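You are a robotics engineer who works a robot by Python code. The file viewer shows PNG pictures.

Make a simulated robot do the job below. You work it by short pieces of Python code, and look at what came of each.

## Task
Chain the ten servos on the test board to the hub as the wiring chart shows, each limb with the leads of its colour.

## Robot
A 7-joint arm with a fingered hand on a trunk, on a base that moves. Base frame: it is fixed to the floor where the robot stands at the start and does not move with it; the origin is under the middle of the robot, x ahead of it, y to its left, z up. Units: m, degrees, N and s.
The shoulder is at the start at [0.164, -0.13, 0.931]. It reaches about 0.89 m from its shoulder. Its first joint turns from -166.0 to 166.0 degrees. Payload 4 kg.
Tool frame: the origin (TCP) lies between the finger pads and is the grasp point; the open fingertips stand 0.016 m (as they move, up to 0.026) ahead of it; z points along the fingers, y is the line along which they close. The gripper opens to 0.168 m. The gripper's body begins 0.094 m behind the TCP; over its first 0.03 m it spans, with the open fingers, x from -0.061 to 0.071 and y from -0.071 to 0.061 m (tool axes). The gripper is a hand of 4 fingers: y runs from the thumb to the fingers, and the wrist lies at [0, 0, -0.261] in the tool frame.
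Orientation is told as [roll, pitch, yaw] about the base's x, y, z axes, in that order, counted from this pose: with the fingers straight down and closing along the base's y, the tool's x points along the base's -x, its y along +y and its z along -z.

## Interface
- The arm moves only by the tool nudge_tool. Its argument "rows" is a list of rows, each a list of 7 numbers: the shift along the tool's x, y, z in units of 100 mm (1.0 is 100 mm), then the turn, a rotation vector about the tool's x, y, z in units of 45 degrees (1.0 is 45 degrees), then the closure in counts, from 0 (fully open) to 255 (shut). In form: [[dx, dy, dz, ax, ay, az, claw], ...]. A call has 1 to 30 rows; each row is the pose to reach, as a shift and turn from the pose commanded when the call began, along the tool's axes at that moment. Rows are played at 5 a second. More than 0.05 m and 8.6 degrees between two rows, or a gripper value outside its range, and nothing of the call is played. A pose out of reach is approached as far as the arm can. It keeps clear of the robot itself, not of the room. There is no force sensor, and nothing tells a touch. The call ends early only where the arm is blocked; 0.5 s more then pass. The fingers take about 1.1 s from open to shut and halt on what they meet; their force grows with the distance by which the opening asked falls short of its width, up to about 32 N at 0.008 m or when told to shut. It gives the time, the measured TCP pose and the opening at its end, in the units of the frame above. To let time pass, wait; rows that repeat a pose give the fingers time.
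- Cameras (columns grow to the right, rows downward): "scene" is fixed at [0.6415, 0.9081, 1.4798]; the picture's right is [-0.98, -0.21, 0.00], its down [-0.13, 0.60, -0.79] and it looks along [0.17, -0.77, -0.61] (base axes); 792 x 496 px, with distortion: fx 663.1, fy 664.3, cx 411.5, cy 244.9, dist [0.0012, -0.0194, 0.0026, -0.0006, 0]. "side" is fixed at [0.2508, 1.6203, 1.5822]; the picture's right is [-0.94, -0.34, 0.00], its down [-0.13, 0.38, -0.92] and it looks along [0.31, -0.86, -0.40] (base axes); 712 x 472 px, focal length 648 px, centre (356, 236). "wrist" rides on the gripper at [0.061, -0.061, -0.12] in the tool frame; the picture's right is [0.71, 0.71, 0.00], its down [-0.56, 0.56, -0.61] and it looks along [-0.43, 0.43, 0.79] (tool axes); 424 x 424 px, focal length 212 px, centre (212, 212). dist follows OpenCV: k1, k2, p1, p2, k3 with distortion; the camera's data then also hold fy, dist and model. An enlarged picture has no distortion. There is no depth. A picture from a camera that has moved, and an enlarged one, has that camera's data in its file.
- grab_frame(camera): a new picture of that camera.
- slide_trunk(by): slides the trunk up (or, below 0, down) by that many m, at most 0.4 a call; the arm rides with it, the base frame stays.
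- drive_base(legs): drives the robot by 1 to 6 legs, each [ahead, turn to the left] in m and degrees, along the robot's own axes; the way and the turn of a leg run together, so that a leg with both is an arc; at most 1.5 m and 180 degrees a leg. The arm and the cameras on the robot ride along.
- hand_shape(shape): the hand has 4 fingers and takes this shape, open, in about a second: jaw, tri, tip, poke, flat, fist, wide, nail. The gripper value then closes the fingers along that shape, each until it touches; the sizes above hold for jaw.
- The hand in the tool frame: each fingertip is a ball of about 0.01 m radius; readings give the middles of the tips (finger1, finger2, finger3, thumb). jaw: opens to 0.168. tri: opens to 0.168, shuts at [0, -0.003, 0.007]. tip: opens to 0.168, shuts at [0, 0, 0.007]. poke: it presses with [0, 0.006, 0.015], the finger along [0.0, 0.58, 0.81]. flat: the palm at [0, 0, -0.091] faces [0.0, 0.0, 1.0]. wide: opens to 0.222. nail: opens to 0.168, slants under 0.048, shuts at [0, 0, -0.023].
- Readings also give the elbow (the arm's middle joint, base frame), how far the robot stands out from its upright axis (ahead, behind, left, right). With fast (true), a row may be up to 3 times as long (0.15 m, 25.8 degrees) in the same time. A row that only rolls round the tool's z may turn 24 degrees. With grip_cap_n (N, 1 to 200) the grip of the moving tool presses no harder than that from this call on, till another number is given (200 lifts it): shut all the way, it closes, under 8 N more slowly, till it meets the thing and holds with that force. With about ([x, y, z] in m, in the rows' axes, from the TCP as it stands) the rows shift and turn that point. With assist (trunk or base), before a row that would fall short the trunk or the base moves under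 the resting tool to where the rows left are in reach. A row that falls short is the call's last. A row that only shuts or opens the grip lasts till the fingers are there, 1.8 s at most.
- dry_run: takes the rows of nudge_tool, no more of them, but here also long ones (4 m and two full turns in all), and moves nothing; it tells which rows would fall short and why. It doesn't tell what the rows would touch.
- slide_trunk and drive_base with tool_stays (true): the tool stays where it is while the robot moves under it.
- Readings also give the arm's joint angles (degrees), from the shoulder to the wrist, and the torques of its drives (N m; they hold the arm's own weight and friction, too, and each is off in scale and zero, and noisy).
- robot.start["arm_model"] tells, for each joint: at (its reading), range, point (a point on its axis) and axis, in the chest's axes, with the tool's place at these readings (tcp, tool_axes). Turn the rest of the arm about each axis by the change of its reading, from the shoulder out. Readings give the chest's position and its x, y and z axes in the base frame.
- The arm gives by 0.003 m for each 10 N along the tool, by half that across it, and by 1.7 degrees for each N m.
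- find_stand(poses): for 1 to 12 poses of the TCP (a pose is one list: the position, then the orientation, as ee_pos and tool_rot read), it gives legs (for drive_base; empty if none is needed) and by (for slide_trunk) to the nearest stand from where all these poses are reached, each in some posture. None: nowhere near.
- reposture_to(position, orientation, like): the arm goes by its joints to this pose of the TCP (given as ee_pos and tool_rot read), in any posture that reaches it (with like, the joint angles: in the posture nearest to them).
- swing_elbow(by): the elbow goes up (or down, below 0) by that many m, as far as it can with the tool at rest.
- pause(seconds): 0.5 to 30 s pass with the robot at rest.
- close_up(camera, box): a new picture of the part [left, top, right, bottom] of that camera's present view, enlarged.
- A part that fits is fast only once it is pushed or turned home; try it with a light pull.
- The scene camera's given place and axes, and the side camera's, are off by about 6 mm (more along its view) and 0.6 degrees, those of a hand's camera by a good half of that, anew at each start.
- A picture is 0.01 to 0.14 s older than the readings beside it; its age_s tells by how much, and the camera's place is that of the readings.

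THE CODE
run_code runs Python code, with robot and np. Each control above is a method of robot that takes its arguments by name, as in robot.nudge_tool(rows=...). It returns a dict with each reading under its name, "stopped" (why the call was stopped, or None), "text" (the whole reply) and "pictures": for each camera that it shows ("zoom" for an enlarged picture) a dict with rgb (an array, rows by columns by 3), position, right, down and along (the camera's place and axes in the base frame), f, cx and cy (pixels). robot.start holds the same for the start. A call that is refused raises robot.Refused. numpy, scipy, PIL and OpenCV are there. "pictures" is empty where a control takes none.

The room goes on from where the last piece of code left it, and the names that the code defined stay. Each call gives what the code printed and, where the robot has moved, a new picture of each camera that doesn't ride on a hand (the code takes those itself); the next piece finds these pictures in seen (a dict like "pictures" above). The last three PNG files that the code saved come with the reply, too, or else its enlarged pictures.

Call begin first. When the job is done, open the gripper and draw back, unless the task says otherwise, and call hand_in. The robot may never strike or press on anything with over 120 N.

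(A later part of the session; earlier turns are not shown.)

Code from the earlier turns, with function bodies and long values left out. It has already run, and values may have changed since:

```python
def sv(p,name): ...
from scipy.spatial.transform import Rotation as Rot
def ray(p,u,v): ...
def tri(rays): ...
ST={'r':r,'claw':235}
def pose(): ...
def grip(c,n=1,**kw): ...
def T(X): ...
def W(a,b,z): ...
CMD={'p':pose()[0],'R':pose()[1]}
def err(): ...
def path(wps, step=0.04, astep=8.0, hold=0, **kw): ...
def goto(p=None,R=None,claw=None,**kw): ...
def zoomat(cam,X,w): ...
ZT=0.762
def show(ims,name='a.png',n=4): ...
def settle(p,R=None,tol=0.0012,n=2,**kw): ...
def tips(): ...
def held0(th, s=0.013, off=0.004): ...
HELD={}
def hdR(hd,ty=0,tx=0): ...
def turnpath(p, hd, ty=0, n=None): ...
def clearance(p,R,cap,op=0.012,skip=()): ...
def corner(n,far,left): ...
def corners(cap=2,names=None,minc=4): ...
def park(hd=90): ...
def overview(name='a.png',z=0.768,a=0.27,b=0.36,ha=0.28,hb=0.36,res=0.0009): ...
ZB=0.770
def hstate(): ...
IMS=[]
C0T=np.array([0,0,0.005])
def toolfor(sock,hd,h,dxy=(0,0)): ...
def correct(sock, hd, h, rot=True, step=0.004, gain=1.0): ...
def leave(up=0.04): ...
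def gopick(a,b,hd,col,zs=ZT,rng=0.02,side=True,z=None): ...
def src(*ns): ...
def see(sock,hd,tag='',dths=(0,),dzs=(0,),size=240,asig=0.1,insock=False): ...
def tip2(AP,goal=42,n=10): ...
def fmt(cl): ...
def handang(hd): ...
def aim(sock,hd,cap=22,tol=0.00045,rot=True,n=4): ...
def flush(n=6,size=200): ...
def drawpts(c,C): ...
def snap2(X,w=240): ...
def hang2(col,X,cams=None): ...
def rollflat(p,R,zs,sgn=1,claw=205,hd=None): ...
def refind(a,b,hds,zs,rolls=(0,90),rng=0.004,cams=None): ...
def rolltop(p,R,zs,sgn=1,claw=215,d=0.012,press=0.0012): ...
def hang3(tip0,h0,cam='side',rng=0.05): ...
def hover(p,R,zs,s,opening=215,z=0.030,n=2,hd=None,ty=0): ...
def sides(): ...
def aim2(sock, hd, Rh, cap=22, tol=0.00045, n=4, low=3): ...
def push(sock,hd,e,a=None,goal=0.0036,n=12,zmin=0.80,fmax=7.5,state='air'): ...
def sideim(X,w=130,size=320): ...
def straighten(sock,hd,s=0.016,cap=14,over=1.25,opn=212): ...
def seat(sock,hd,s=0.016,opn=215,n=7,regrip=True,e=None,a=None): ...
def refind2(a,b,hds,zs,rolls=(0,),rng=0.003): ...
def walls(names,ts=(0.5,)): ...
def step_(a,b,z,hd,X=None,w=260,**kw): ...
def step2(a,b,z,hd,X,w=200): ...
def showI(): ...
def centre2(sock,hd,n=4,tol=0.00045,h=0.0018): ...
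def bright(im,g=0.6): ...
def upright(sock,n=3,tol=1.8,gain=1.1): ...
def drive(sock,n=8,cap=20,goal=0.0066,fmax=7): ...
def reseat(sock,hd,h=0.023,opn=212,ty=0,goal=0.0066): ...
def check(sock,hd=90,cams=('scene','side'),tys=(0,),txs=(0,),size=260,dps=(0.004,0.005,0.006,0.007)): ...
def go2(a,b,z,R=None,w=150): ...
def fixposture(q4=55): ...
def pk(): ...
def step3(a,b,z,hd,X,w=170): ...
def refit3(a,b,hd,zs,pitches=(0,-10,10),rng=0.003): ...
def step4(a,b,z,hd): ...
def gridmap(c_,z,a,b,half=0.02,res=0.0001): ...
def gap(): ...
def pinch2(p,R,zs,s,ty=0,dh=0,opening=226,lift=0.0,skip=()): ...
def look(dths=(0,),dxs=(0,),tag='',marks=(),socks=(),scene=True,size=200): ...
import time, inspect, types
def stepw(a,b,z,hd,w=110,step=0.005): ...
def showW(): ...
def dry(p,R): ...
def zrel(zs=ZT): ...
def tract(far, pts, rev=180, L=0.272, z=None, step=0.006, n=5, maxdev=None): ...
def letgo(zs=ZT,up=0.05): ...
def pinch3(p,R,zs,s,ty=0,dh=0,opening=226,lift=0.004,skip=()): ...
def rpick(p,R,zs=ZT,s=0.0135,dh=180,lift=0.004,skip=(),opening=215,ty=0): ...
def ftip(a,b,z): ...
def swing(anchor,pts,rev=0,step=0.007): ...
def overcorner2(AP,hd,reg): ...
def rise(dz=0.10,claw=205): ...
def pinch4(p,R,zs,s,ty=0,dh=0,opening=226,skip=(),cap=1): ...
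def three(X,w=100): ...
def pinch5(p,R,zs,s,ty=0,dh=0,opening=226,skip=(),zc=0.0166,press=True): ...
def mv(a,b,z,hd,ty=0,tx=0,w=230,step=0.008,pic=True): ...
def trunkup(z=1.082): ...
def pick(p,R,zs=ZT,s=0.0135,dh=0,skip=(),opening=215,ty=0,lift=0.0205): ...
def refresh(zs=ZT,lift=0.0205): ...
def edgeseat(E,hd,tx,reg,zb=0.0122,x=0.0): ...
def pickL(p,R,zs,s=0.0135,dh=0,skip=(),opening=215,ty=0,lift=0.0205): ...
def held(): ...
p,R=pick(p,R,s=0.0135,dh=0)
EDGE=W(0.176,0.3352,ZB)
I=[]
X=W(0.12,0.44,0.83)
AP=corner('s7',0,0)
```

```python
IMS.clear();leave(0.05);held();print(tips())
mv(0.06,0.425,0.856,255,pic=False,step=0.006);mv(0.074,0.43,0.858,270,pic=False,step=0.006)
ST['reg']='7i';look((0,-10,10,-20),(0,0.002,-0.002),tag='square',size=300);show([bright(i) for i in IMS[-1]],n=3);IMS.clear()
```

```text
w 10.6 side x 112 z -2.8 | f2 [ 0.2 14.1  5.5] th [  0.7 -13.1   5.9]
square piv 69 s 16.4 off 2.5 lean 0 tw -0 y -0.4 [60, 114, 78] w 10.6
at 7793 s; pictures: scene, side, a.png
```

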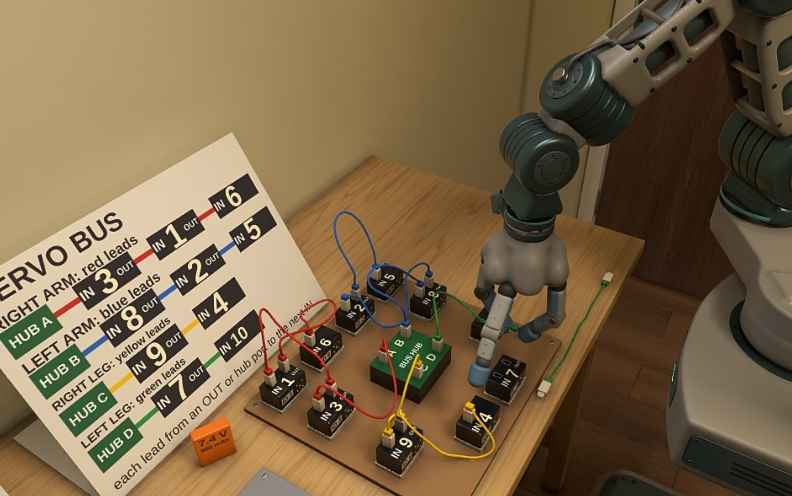

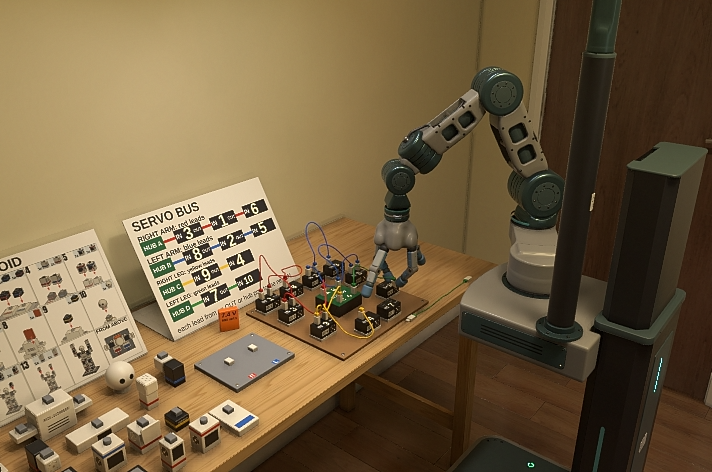

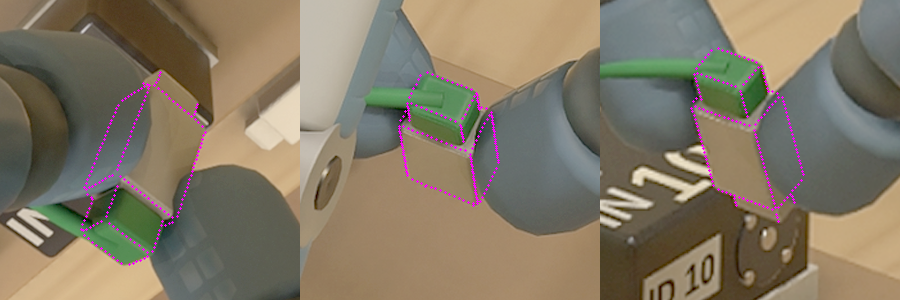

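```python
sock,hd='7i',270
H0=(HELD['p'].copy(),HELD['R'].copy())
for dth in (0,4,7,10):
    Q=Rot.from_euler('y',-dth,degrees=True).as_matrix();HELD['p'],HELD['R']=C0T+Q@(H0[0]-C0T),Q@H0[1]
    pt,Rt=toolfor(sock,hd,-0.0025)   # body face 2.5 mm under the mouth: full depth plus slip
    print(round(hstate()[0]),T(pt),[ (cap,fmt(clearance(pt,Rt,cap,0.012 if cap>1 else 0.02))) for cap in (25,3,1)])
HELD['p'],HELD['R']=H0
walls(['s7']);print(dry(*toolfor(sock,hd,0.0))[:200])
```

```text
69 [0.0744 0.4715 0.823 ] [(25, {'rear': (9.2, 'plug4i'), 'pinch': (3.2, 's7'), 'front': (4.1, 'board')}), (3, {'rear': (21.5, 'plug4i'), 'pinch': (3.2, 's7'), 'front': (5.2, 'board')}), (1, {'pinch': (3.2, 's7'), 'front': (8.8, 'board')})]
73 [0.0744 0.4719 0.8232] [(25, {'rear': (3.0, 'plug4i'), 'pinch': (3.2, 's7'), 'front': (10.4, 'board')}), (3, {'rear': (15.8, 'plug4i'), 'pinch': (3.2, 's7'), 'front': (12.7, 'board')}), (1, {'rear': (28.3, 'plug4i'), 'pinch': (3.2, 's7'), 'front': (17.1, 'board')})]
76 [0.0744 0.4721 0.8232] [(25, {'rear': (-1.7, 'plug4i'), 'pinch': (3.3, 's7'), 'front': (15.2, 'board')}), (3, {'rear': (11.9, 'plug4i'), 'pinch': (3.3, 's7'), 'front': (18.3, 'board')}), (1, {'rear': (24.6, 'plug4i'), 'pinch': (3.3, 's7'), 'front': (23.3, 'board')})]
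79 [0.0744 0.4724 0.8233] [(25, {'rear': (-6.2, 'plug4i'), 'pinch': (3.3, 's7'), 'front': (20.1, 'board')}), (3, {'rear': (8.7, 'plug4i'), 'pinch': (3.3, 's7'), 'front': (24.0, 'board')}), (1, {'rear': (21.3, 'plug4i'), 'pinch': (3.3, 's7'), 'front': (28.3, 's10')})]
s7 left [0.067 0.489] 270 (np.float64(3.5), 'pinch', 's4')
every row is in reach
fingertips at the last pose, as now bent (base frame): [[0.62, 0.196, 0.787], [0.642, 0.301, 0.82], [0.689, 0.391, 0.869], [0.668, 0.293, 0.82]]
at 7793 s; pictures: scene, side
```

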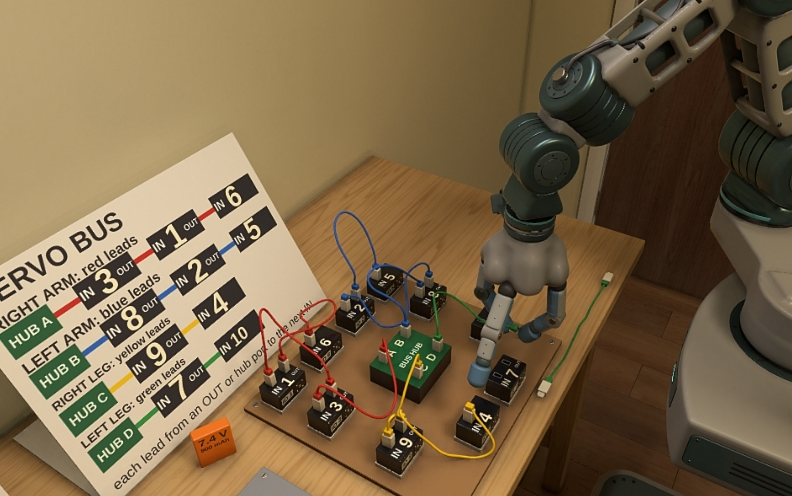

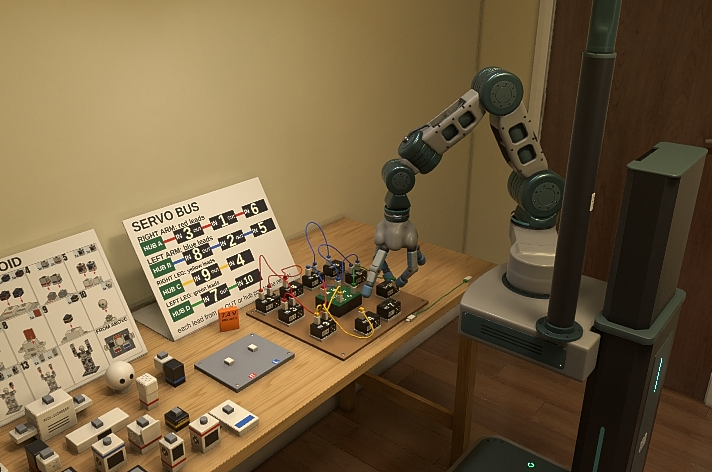

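```python
IMS.clear();grip(255,3,grip_cap_n=5)
pt,Rt=toolfor(sock,hd,0.035)
goto(W(0.074,0.44,0.865),Rt,step=0.006,astep=3,hold=1);goto(pt,step=0.005,hold=1);held()
pt,Rt=toolfor(sock,hd,0.020);goto(pt,step=0.004,hold=1)
e,a=see(sock,hd,'over',dths=(0,-6,6),dzs=(0,0.002),size=220)
correct(sock,hd,0.010,rot=True,step=0.004);grip(255,3,grip_cap_n=10)
e,a=see(sock,hd,'cap10',dths=(0,-4,4),dzs=(0,0.002),size=220)
print(tips(),handang(hd),ST['r']['joint angles'])
X=W(0.09,0.49,0.83);show([bright(i) for k in range(3) for i in [m[k] for m in IMS[-2:]]],n=2);IMS.clear();show(snap2(X,260),'b.png',n=2)
```

```text
over tip [ 0.   1.1 14.1] ang [-0.2 -0.6  1.5] | piv 69 s 14.4 off 0.5 [78, 98, 100] errz -0.1 w 10.7 
cap10 tip [ 1.  -0.8 10.6] ang [-0.1 -0.3 -1.2] | piv 69 s 14.9 off 1.2 [65, 95, 86] errz -0.8 w 10.2 
w 10.2 side x 99 z 3.8 | f2 [-0.1 11.9  4.5] th [ -0.8 -11.4   6.6] [  0.1 -20.9  -1.5] [71.3, -105.4, 26.4, 119.2, -18.6, 21.2, -138.3]
at 7801 s; pictures: scene, side, a.png, b.png
```

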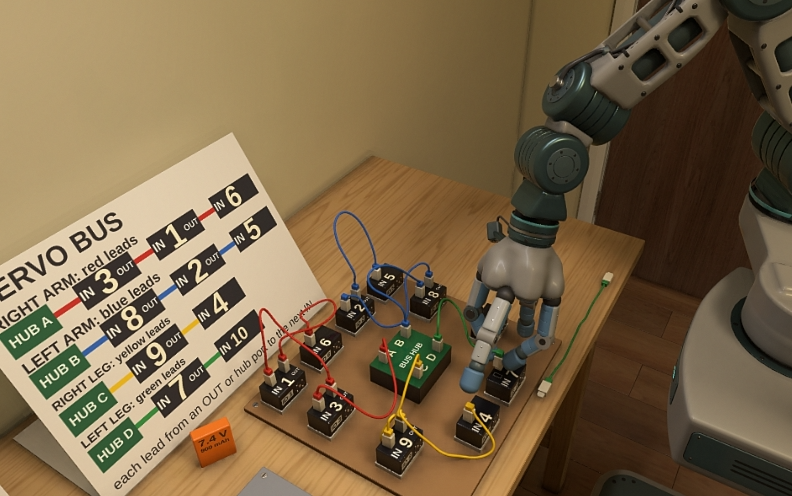

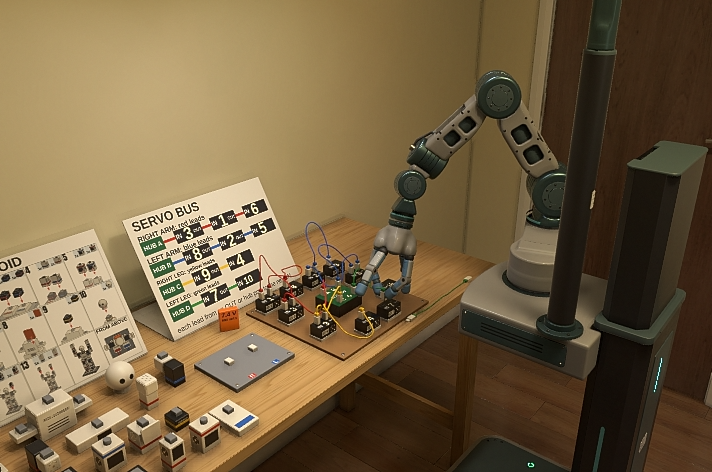

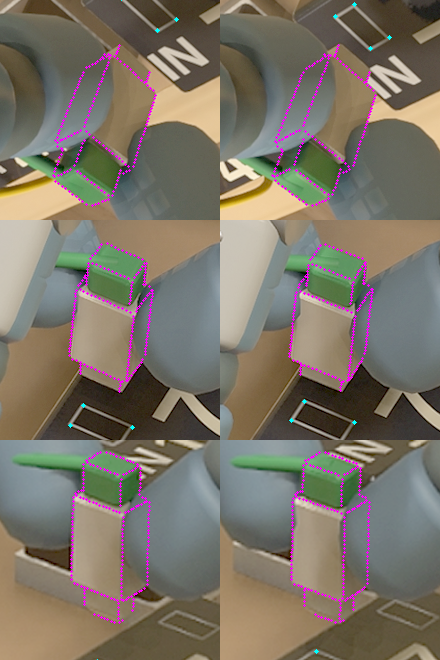

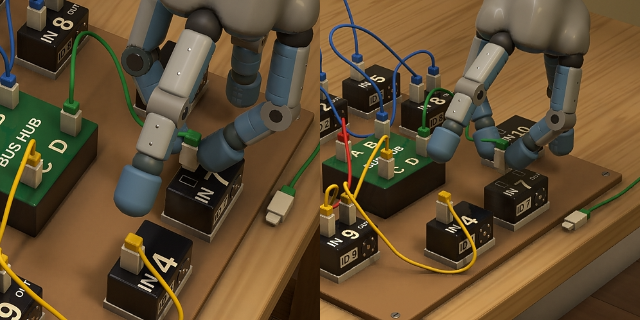

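```python
e,a=aim(sock,hd)
for cap,op in ((1,0.025),(25,0.012)): print(cap,fmt(clearance(CMD['p']-[0,0,e[2]+0.008],CMD['R'],cap,op)))
e,a=push(sock,hd,e,a,n=10)
print(fmt(clearance(pose()[0],pose()[1],25,0.010)))
if e[2]<-0.0033: seat(sock,hd,regrip=False,e=e,a=a,opn=218)
IMS[:]=[[bright(i) for i in m] for m in IMS];flush(7,170)
```

```text
10mm tip [ 0.3 -0.4 10.2] ang [ 1.8  0.1 -0.5] | piv 69 s 13.6 off 0.1 [58, 86, 74] errz -1.5 w 11.1 
4mm tip [0.2 0.4 4.6] ang [-0.3  0.2  0.2] | piv 69 s 14.3 off 1.1 [72, 83, 84] errz -0.5 w 11.1 
ctr tip [-0.6 -0.2  1.4] ang [-0.4 -0.2  0.2] | piv 69 s 13.2 off -0.2 [72, 81, 94] errz -0.5 w 11.1 
ctr tip [-0.4  0.   1.3] ang [-0.4 -0.3  0. ] | piv 69 s 13.3 off -0.0 [66, 87, 88] errz -0.6 w 11.1 
hand [ -1.7 -20.9  -0.7] clear at 4 mm deep {'rear': (11.7, 'plug4i'), 'pinch': (7.1, 's7'), 'front': (8.3, 'board')}
1 {'pinch': (3.3, 's7'), 'front': (9.3, 'board')}
25 {'rear': (7.7, 'plug4i'), 'pinch': (3.1, 's7'), 'front': (4.3, 'board')}
down tip [-0.1  0.1 -0.1] ang [-0.6 -1.5 -0. ] | piv 70 s 13.6 off 0.4 [67, 90, 83] errz 0.5 w 11.1 
push tip [-0.6  0.2 -1.2] ang [0.1 0.9 0.3] | piv 68 s 13.1 off -0.2 [66, 85, 84] errz 1.4 w 11.1 
push tip [-0.3  0.1 -2. ] ang [-0.7 -0.4  0.4] | piv 69 s 12.6 off -0.2 [63, 86, 76] errz 2.1 w 11.2 
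push tip [-0.1  0.1 -2. ] ang [-0.  -0.1  0.8] | piv 69 s 13.6 off 1.2 [64, 84, 77] errz 4.4 w 11.2 
push tip [-0.1  0.2 -3.8] ang [0.8 0.  0.7] | piv 69 s 12.8 off 0.2 [64, 84, 81] errz 2.9 w 11.2 
z 0.8246 front [98.  5.] rear [-96.   5.]
{'rear': (10.1, 'plug4i'), 'pinch': (5.2, 's7'), 'front': (6.2, 'board')}
seat tip [ 0.   0.  -6.2] ang [0.3 0.1 0.8] | piv 69 s 13.0 off 0.2 [61, 79, 72] errz 3.0 w 11.2 
seat tip [-0. -0. -7.] ang [0.1 0.1 0.6] | piv 69 s 12.6 off 0.1 [63, 87, 74] errz 4.6 w 11.2 
insock tip [-0.3  0.1 -7. ] ang [-0.4 -0.1 -1.1] | piv 69 s 20.4 off 0.2 y 0.7 [123, 140, 122]
DEPTH 7.0
at 7823 s; pictures: scene, side, a.png
```

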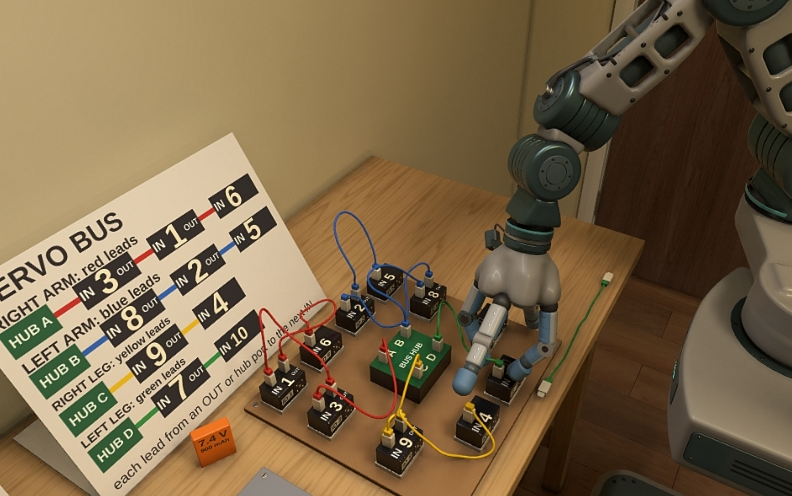

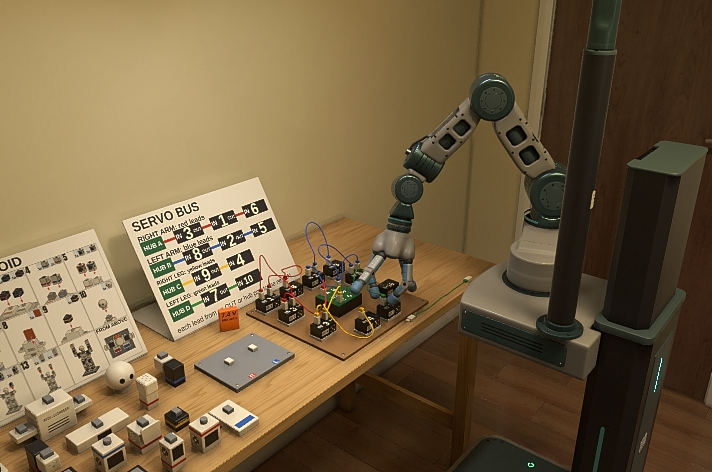

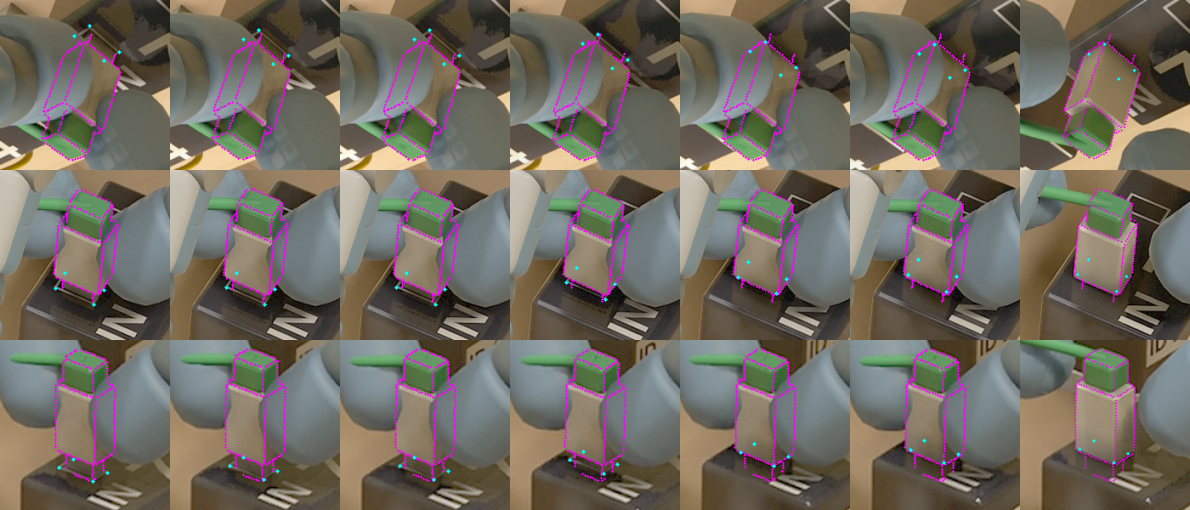

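```python
I=[];X=W(0.11,0.46,0.85)
for dz in (0.02,0.025,0.045):
    goto(CMD['p']+[0,0,dz],step=0.005,hold=1);I.append(snap2(X,240))
showI();print(tips())
```

```text
w 23.6 side x 124 z -12.1 | f2 [ 0.3 21.4  6.9] th [  0.2 -21.8   6.8]
at 7828 s; pictures: scene, side, a.png
```

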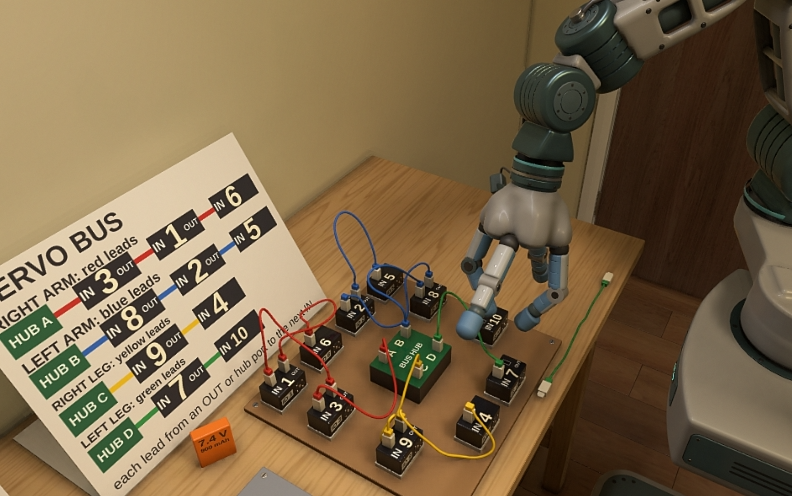

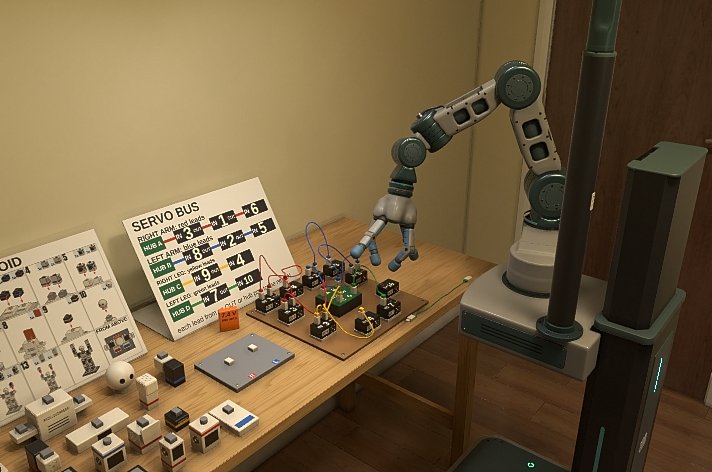

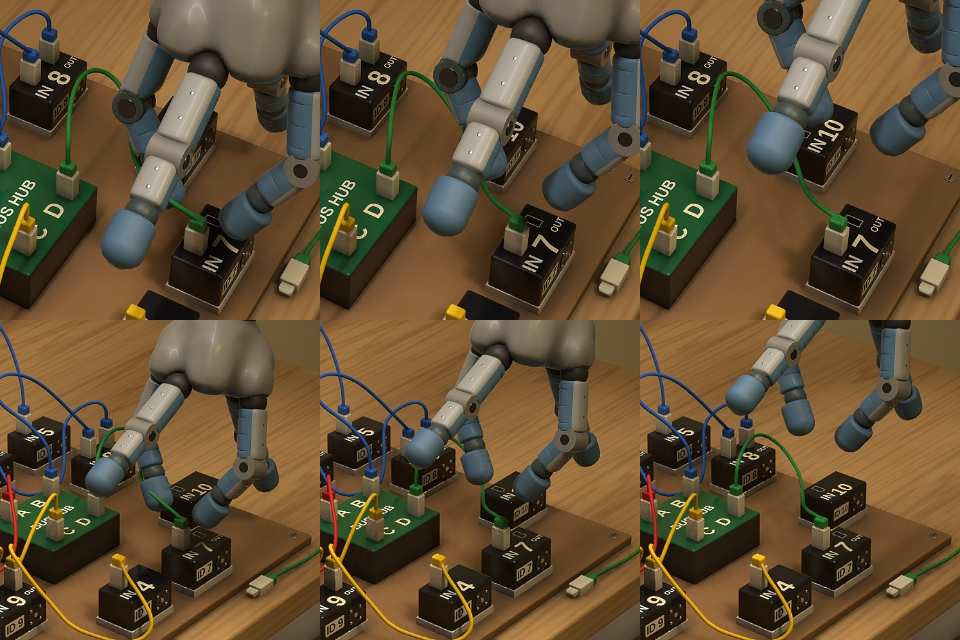

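```python
goto(CMD['p']+[0,0,0.04],hdR(265));ST['hd']=265;path(turnpath(W(0.12,0.25,0.97),240));park(200);trunkup();IMS.clear()
for s_ in ('7i','D','4i'): check(s_,size=200)
flush(3);X=W(0.13,0.43,0.83)
c1=zoomat('scene',X,200);c2=zoomat('side',X,140);sv(c1,'b.png');sv(c2,'c.png');print(ST['r']['joint angles'],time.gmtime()[3:5])
```

```text
7i tip [-0.3  0.6 -6.7] top leans a 0.1 b -0.0 deg [127, 109] alt [(6.7, 236), (6.8, 234), (6.9, 234), (6.7, 232)]
D tip [-0.2  0.1 -6.4] top leans a -0.4 b -0.0 deg [118, 102] alt [(6.4, 220), (6.5, 219), (6.3, 217)]
4i tip [-0.2  0.3 -6.6] top leans a -0.1 b -0.6 deg [136, 109] alt [(6.6, 245), (6.7, 245), (6.8, 244), (6.9, 244)]
[85.8, -80.2, 5.6, 112.7, -0.8, 61.8, -114.8] (7, 41)
at 7832 s; pictures: scene, side, a.png, b.png, c.png
```

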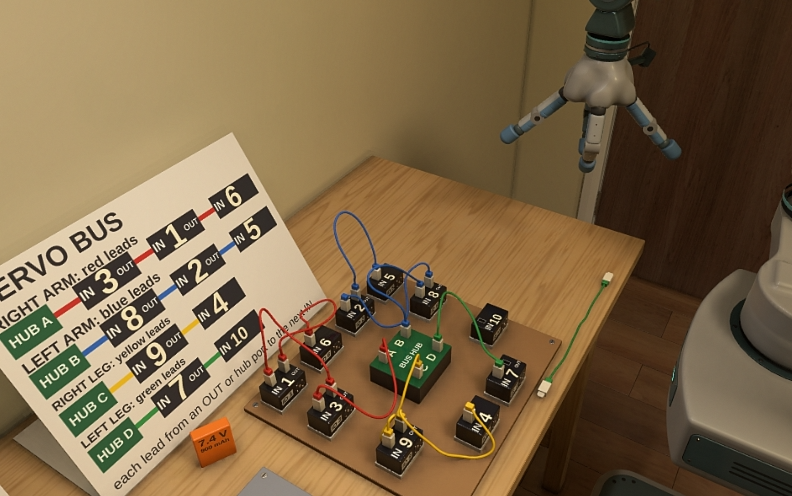

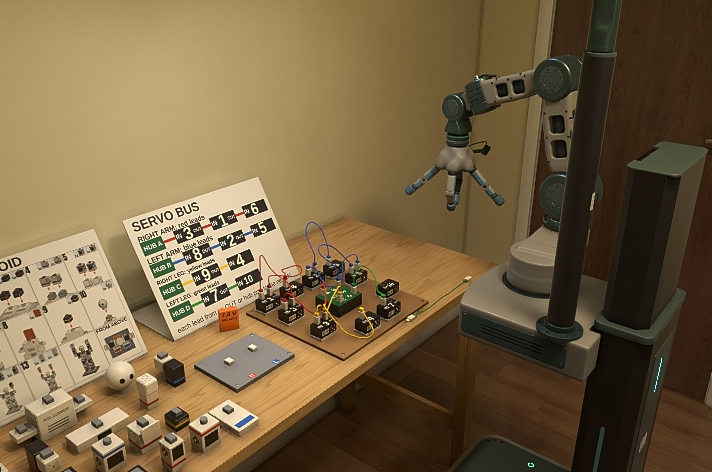

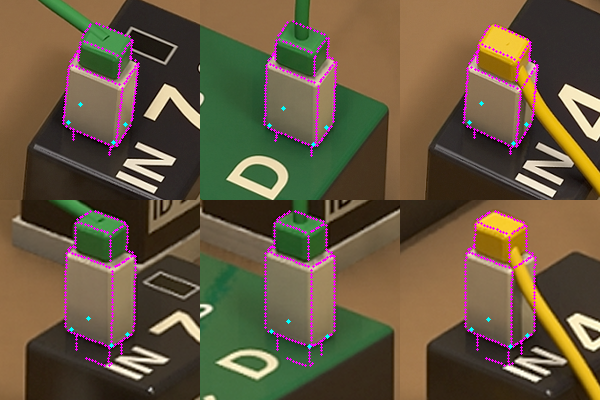

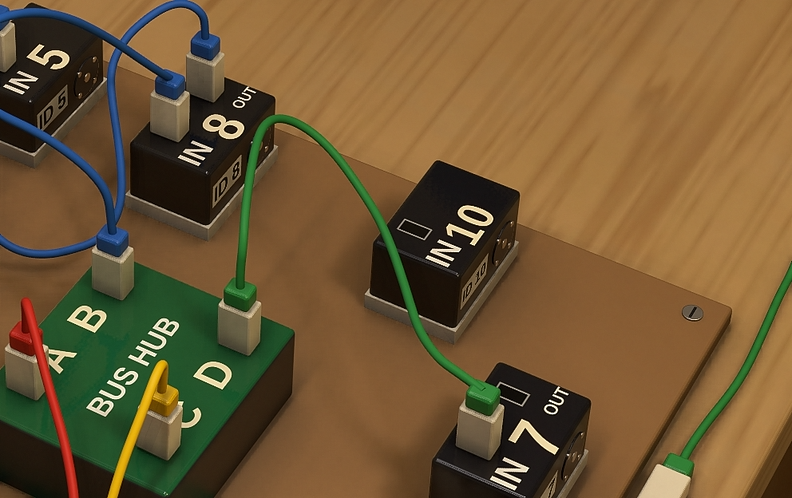

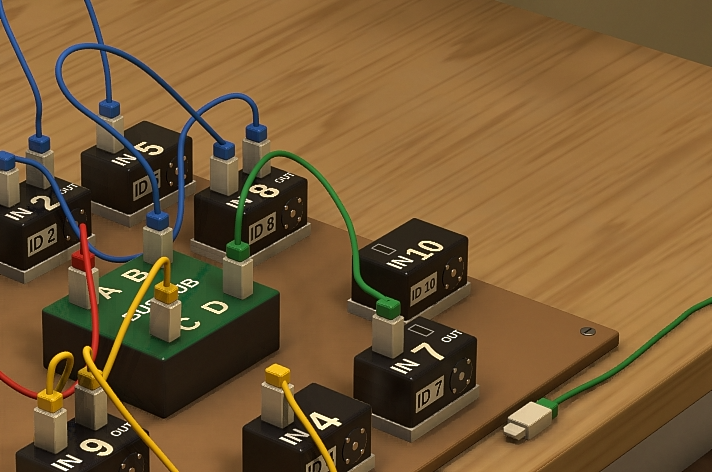

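```python
for u,v in (((280,118),(275,152)),((350,170),(325,178)),((400,265),(350,235)),((430,355),(362,285)),((248,200),(244,195))):
    B,r=tri([ray(c1,*u),ray(c2,*v)]);print(T(B),np.round(r[0]*1000,1))
print(corners(names=['s10','s7','s8'],minc=1));walls(['s10','s7'])
overview()
```

```text
[0.1852 0.4202 0.8569] 2.8
[0.1518 0.4255 0.8536] 0.3
[0.1211 0.4451 0.8396] 0.0
[0.097  0.4676 0.8291] 0.7
[0.1788 0.4534 0.8473] 2.1
[('s10', 0, 0, [(-145, 7), (-135, 18), (-125, 7)]), ('s10', 0, 1, [(125, 3), (135, 12), (145, 8)]), ('s10', 1, 0, [(-65, 8), (-35, 10), (-25, 26)]), ('s10', 1, 1, [(25, 18), (35, 2)]), ('s7', 0, 0, [(-145, 4), (-135, 15), (-125, 15)]), ('s7', 1, 0, [(-65, 1), (-55, 8), (-45, 12), (-35, 20), (-25, 10)]), ('s8', 0, 0, [(-125, 6), (-115, 21)]), ('s8', 0, 1, [(135, 5)]), ('s8', 1, 0, [(-55, 6), (-45, 17), (-35, 8)]), ('s8', 1, 1, [(35, 1), (55, 1)])]
s10 right [0.132 0.353] 90 (np.float64(18.7), 'front', 'plugD')
s10 left [0.132 0.405] 270 (np.float64(15.0), 'rear', 'hub')
s10 near [0.114 0.379] 0 (np.float64(5.7), 'front', 'plug8o')
at 7832 s; pictures: a.png
```

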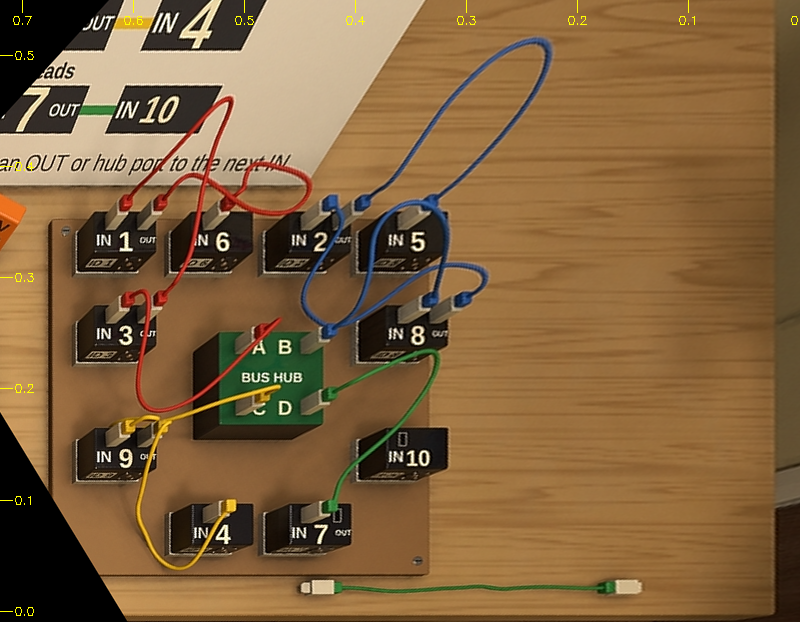

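```python
path(turnpath(W(0.07,0.15,0.92),90))
p,R=gopick(0.022,0.155,90,'green',ZT,side=False);print(ST['r']['joint angles'])
p,R=pick(p,R,s=0.0125,dh=180)
far=np.array((0.021,0.432))
for pt in [(0.03,0.10),(0.045,0.05)]:
    far=tract(far,[pt],rev=180,step=0.005);refresh()
overview()
```

```text
guess 1.59 0.0216 0.1570 -90
centre [0.0222 0.1561 0.7643] heading -89.9 down 0.3 widthaxis az -179.9 el -0.8 [152, 114]
[87.3, -84.5, 10.5, 139.5, -0.3, 30.0, -2.4]
centre [0.0234 0.1549 0.7635] heading -90.1 down -0.6 widthaxis az 179.9 el -0.6 [138, 116, 105]
{'rear': (15.8, 'table'), 'front': (15.8, 'table')}
closed at 16.5 [ 0.4 -0.6 -0.1] w 9.6 side x 122 z -11.6 | f2 [-0.1 14.4  7.4] th [  0.8 -14.6   6.6]
pressed 16.0 [-0.7 -0.3  2.4] w 9.9 side x 122 z -11.6 | f2 [-0.1 14.4  7.4] th [  0.2 -14.1   6.9]
lifted w 9.6 side x 122 z -11.6 | f2 [-0.1 14.4  7.4] th [  0.2 -14.1   6.9]
far end about [0.022 0.372] hd 92 w 9.6 side x 122 z -11.6 | f2 [-0.1 14.4  7.4] th [  0.2 -14.1   6.9]
far end about [0.025 0.321] hd 94 w 9.3 side x 122 z -11.6 | f2 [-0.1 14.4  7.4] th [  0.2 -14.1   6.9]
at 7869 s; pictures: scene, side, b.png, a.png
```

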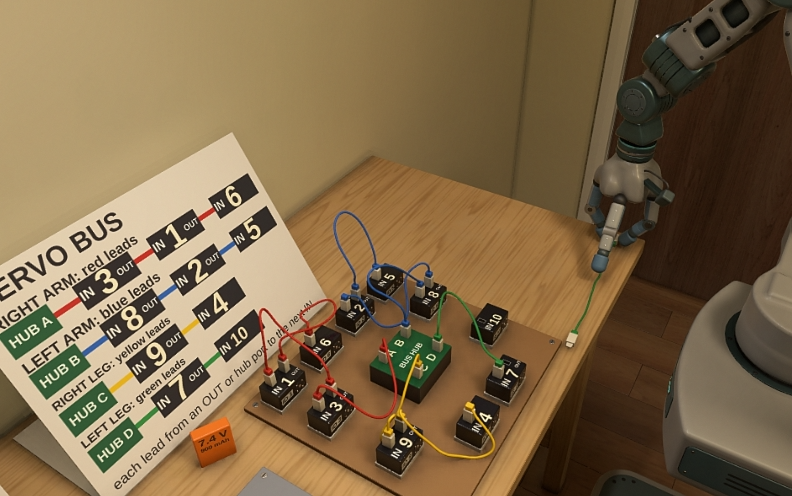

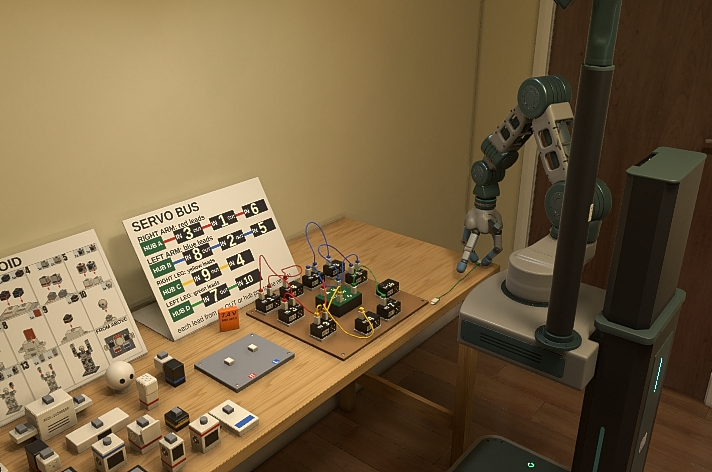

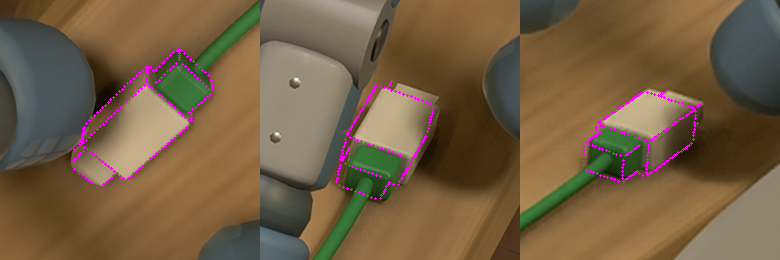

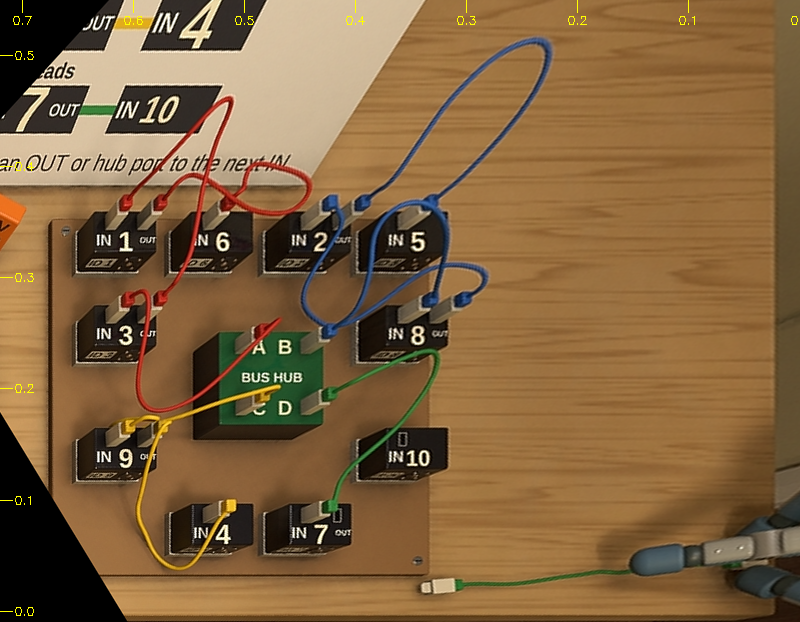

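```python
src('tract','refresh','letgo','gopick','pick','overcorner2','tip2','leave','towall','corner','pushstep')
print({k:v for k,v in ST.items() if np.size(v)<20} if True else '')
```

```text
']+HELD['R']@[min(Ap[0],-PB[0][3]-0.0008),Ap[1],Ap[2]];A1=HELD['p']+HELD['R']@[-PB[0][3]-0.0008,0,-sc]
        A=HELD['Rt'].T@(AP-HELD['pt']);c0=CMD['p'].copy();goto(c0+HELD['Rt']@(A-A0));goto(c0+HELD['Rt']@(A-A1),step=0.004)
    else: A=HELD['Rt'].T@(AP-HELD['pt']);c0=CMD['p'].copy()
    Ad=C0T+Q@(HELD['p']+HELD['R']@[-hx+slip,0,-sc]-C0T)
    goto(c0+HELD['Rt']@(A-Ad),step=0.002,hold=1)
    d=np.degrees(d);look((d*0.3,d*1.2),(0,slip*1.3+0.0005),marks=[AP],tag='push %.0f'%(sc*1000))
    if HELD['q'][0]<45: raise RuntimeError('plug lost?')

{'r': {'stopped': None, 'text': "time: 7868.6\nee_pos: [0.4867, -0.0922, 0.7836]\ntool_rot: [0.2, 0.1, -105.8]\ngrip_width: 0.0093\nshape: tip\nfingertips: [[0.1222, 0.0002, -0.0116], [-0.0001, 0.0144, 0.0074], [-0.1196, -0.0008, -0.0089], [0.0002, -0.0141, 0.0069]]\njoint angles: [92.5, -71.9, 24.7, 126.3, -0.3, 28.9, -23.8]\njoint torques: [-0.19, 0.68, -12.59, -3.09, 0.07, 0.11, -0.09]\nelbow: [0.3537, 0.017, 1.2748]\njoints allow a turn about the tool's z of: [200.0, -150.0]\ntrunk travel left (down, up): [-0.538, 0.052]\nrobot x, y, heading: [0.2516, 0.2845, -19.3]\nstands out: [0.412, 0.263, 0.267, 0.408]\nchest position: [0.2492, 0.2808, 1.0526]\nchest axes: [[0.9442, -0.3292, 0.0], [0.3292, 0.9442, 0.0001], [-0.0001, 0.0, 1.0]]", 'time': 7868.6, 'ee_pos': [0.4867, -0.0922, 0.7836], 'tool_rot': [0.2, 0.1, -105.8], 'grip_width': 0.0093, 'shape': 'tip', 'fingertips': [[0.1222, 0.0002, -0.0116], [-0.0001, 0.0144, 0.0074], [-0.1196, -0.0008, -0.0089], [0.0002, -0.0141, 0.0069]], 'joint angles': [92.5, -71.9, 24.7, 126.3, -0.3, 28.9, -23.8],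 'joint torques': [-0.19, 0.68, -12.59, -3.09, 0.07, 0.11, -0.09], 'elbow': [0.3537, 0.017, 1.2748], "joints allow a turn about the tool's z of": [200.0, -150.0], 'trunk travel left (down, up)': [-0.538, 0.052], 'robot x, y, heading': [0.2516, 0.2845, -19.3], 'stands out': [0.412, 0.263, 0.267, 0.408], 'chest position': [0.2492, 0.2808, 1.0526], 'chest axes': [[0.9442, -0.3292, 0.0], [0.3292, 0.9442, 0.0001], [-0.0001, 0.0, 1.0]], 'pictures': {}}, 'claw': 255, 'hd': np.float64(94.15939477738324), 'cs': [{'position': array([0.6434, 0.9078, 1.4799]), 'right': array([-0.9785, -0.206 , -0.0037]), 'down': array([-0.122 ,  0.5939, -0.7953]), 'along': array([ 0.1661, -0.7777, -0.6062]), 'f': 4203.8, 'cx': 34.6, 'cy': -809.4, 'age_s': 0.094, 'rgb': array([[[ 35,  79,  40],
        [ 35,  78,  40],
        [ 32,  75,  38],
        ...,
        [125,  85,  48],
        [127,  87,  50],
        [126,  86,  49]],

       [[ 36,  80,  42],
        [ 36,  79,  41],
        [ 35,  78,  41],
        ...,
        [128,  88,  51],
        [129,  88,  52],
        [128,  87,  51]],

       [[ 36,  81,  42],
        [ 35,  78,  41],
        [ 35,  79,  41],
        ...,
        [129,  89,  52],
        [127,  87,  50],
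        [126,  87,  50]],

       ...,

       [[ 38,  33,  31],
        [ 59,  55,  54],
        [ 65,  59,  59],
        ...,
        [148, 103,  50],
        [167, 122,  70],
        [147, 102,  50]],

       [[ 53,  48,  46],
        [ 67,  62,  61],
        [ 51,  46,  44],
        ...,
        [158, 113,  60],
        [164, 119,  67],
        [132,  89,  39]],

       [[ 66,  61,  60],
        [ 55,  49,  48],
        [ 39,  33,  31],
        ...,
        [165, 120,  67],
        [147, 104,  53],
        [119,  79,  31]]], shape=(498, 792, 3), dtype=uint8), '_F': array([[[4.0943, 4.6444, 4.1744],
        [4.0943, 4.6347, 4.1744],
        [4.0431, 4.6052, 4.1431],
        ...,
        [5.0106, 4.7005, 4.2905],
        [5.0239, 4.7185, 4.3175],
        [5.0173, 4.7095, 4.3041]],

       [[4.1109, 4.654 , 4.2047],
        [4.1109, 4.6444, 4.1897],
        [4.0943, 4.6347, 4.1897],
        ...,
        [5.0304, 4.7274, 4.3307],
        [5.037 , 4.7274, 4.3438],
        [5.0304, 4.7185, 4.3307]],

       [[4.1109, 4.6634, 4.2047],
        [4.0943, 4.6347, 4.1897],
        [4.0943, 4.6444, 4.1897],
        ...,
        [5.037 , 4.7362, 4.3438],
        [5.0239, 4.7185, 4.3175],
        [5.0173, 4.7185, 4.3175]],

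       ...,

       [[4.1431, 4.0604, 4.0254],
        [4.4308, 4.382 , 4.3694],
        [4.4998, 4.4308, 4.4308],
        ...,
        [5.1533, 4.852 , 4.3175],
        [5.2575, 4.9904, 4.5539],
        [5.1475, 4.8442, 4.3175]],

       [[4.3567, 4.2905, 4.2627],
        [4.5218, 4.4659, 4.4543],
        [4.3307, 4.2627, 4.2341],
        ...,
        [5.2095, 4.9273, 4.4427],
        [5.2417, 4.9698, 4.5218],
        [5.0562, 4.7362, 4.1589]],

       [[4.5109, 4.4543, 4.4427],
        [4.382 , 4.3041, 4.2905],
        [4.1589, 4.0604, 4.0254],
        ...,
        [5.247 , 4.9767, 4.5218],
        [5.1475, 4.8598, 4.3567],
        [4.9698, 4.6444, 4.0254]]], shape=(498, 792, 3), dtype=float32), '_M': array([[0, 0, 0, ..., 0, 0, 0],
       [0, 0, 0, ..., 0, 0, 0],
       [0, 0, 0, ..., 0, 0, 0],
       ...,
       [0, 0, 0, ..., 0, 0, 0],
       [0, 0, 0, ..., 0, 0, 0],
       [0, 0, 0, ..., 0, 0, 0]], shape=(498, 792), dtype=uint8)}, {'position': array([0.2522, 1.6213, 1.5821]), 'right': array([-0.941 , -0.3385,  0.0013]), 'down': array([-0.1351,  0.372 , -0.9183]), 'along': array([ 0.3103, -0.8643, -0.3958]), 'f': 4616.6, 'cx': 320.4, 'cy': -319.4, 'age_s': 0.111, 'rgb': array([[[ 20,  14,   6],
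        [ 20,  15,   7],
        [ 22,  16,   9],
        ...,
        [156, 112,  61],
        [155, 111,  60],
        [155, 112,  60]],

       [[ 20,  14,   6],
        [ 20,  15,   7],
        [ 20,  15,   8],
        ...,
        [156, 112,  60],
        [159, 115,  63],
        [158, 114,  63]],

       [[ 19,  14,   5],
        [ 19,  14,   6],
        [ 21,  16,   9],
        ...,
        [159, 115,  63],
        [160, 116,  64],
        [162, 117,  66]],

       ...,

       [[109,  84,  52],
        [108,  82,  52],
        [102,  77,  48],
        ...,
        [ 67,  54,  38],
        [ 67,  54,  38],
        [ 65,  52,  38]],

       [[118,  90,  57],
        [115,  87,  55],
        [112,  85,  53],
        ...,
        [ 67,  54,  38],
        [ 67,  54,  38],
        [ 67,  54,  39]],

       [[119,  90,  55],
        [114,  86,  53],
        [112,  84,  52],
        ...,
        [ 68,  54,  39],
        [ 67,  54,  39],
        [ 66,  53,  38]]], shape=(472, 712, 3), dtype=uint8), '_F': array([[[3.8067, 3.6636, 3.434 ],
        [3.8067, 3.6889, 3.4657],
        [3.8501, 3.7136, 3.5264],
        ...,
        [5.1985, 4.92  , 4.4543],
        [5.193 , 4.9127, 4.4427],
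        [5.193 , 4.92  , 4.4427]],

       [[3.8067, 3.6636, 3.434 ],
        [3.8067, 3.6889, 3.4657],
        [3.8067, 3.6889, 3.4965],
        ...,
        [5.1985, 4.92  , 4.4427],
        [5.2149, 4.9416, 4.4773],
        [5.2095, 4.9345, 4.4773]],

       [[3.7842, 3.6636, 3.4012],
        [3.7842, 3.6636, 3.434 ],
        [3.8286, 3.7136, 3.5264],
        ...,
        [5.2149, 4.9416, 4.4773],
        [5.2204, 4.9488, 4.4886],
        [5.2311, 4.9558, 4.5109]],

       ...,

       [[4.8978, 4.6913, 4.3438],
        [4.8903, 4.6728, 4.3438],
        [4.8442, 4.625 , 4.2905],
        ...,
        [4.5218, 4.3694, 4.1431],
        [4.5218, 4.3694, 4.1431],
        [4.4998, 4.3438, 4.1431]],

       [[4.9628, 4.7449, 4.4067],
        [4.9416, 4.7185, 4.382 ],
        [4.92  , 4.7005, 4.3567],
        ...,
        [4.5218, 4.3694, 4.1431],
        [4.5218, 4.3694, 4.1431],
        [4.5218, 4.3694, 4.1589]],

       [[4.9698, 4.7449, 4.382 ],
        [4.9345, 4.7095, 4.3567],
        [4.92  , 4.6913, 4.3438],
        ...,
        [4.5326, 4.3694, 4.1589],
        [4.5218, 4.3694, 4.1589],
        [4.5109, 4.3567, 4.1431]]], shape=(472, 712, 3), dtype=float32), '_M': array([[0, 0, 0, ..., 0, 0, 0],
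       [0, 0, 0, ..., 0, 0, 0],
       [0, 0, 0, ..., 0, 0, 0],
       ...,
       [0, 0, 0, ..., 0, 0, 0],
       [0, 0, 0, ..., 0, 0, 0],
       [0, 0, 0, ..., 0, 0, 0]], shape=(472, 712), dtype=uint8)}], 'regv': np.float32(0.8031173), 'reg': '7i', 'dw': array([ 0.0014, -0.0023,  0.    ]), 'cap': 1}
at 7869 s; pictures: none, as the robot has not moved
```

```python
print(far,T(CMD['p']),ST['hd'])
for pt in [(0.10,0.05),(0.15,0.07)]:
    far=tract(far,[pt],rev=180,step=0.005);refresh()
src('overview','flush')
overview()
```

```text
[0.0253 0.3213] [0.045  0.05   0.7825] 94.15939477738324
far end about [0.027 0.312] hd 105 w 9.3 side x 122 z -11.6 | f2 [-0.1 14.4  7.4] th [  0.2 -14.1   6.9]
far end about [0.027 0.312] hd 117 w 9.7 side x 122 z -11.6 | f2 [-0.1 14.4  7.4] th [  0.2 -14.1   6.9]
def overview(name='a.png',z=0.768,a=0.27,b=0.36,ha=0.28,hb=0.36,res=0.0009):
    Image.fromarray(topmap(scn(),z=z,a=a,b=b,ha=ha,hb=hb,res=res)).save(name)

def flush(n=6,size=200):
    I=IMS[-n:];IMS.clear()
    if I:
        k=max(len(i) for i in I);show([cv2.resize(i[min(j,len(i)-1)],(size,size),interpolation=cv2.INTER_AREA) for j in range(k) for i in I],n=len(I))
at 7880 s; pictures: scene, side, a.png
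```

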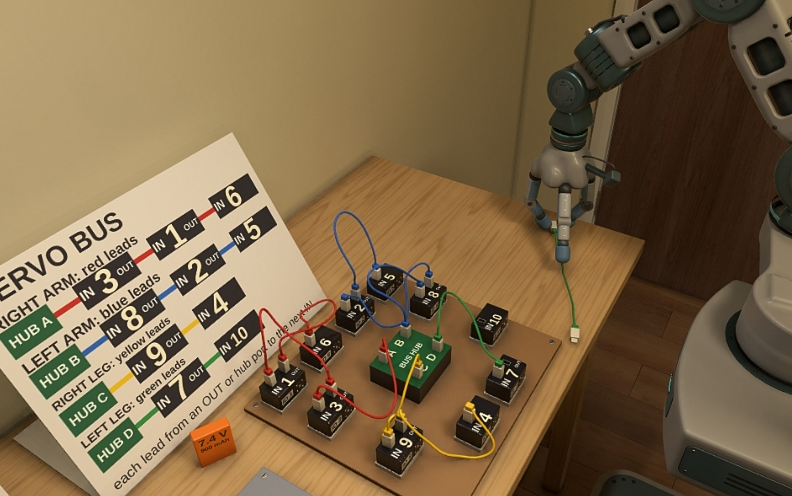

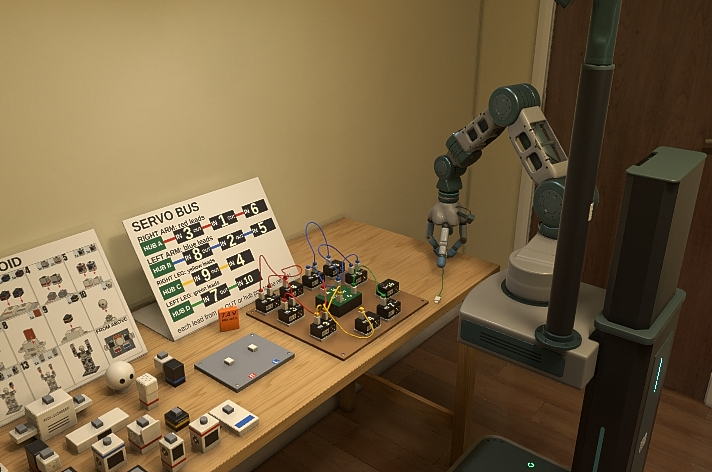

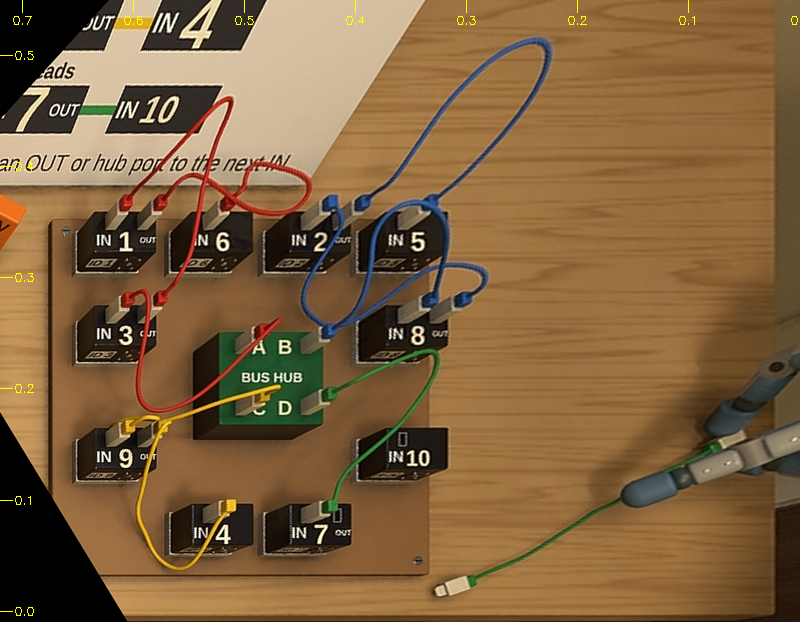

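```python
for pt in [(0.20,0.095),(0.25,0.12),(0.29,0.14)]:
    far=tract(far,[pt],rev=180,step=0.005);refresh()
overview()
```

```text
far end about [0.031 0.308] hd 129 w 9.7 side x 122 z -11.6 | f2 [-0.1 14.4  7.4] th [  0.2 -14.1   6.9]
far end about [0.043 0.296] hd 140 w 9.6 side x 122 z -11.6 | f2 [ 0.5 14.2  6. ] th [  0.2 -14.1   6.9]
far end about [0.06  0.285] hd 148 w 9.7 side x 122 z -11.6 | f2 [-0.3 13.1  6.6] th [  0.2 -14.1   6.9]
at 7896 s; pictures: scene, side, a.png
```

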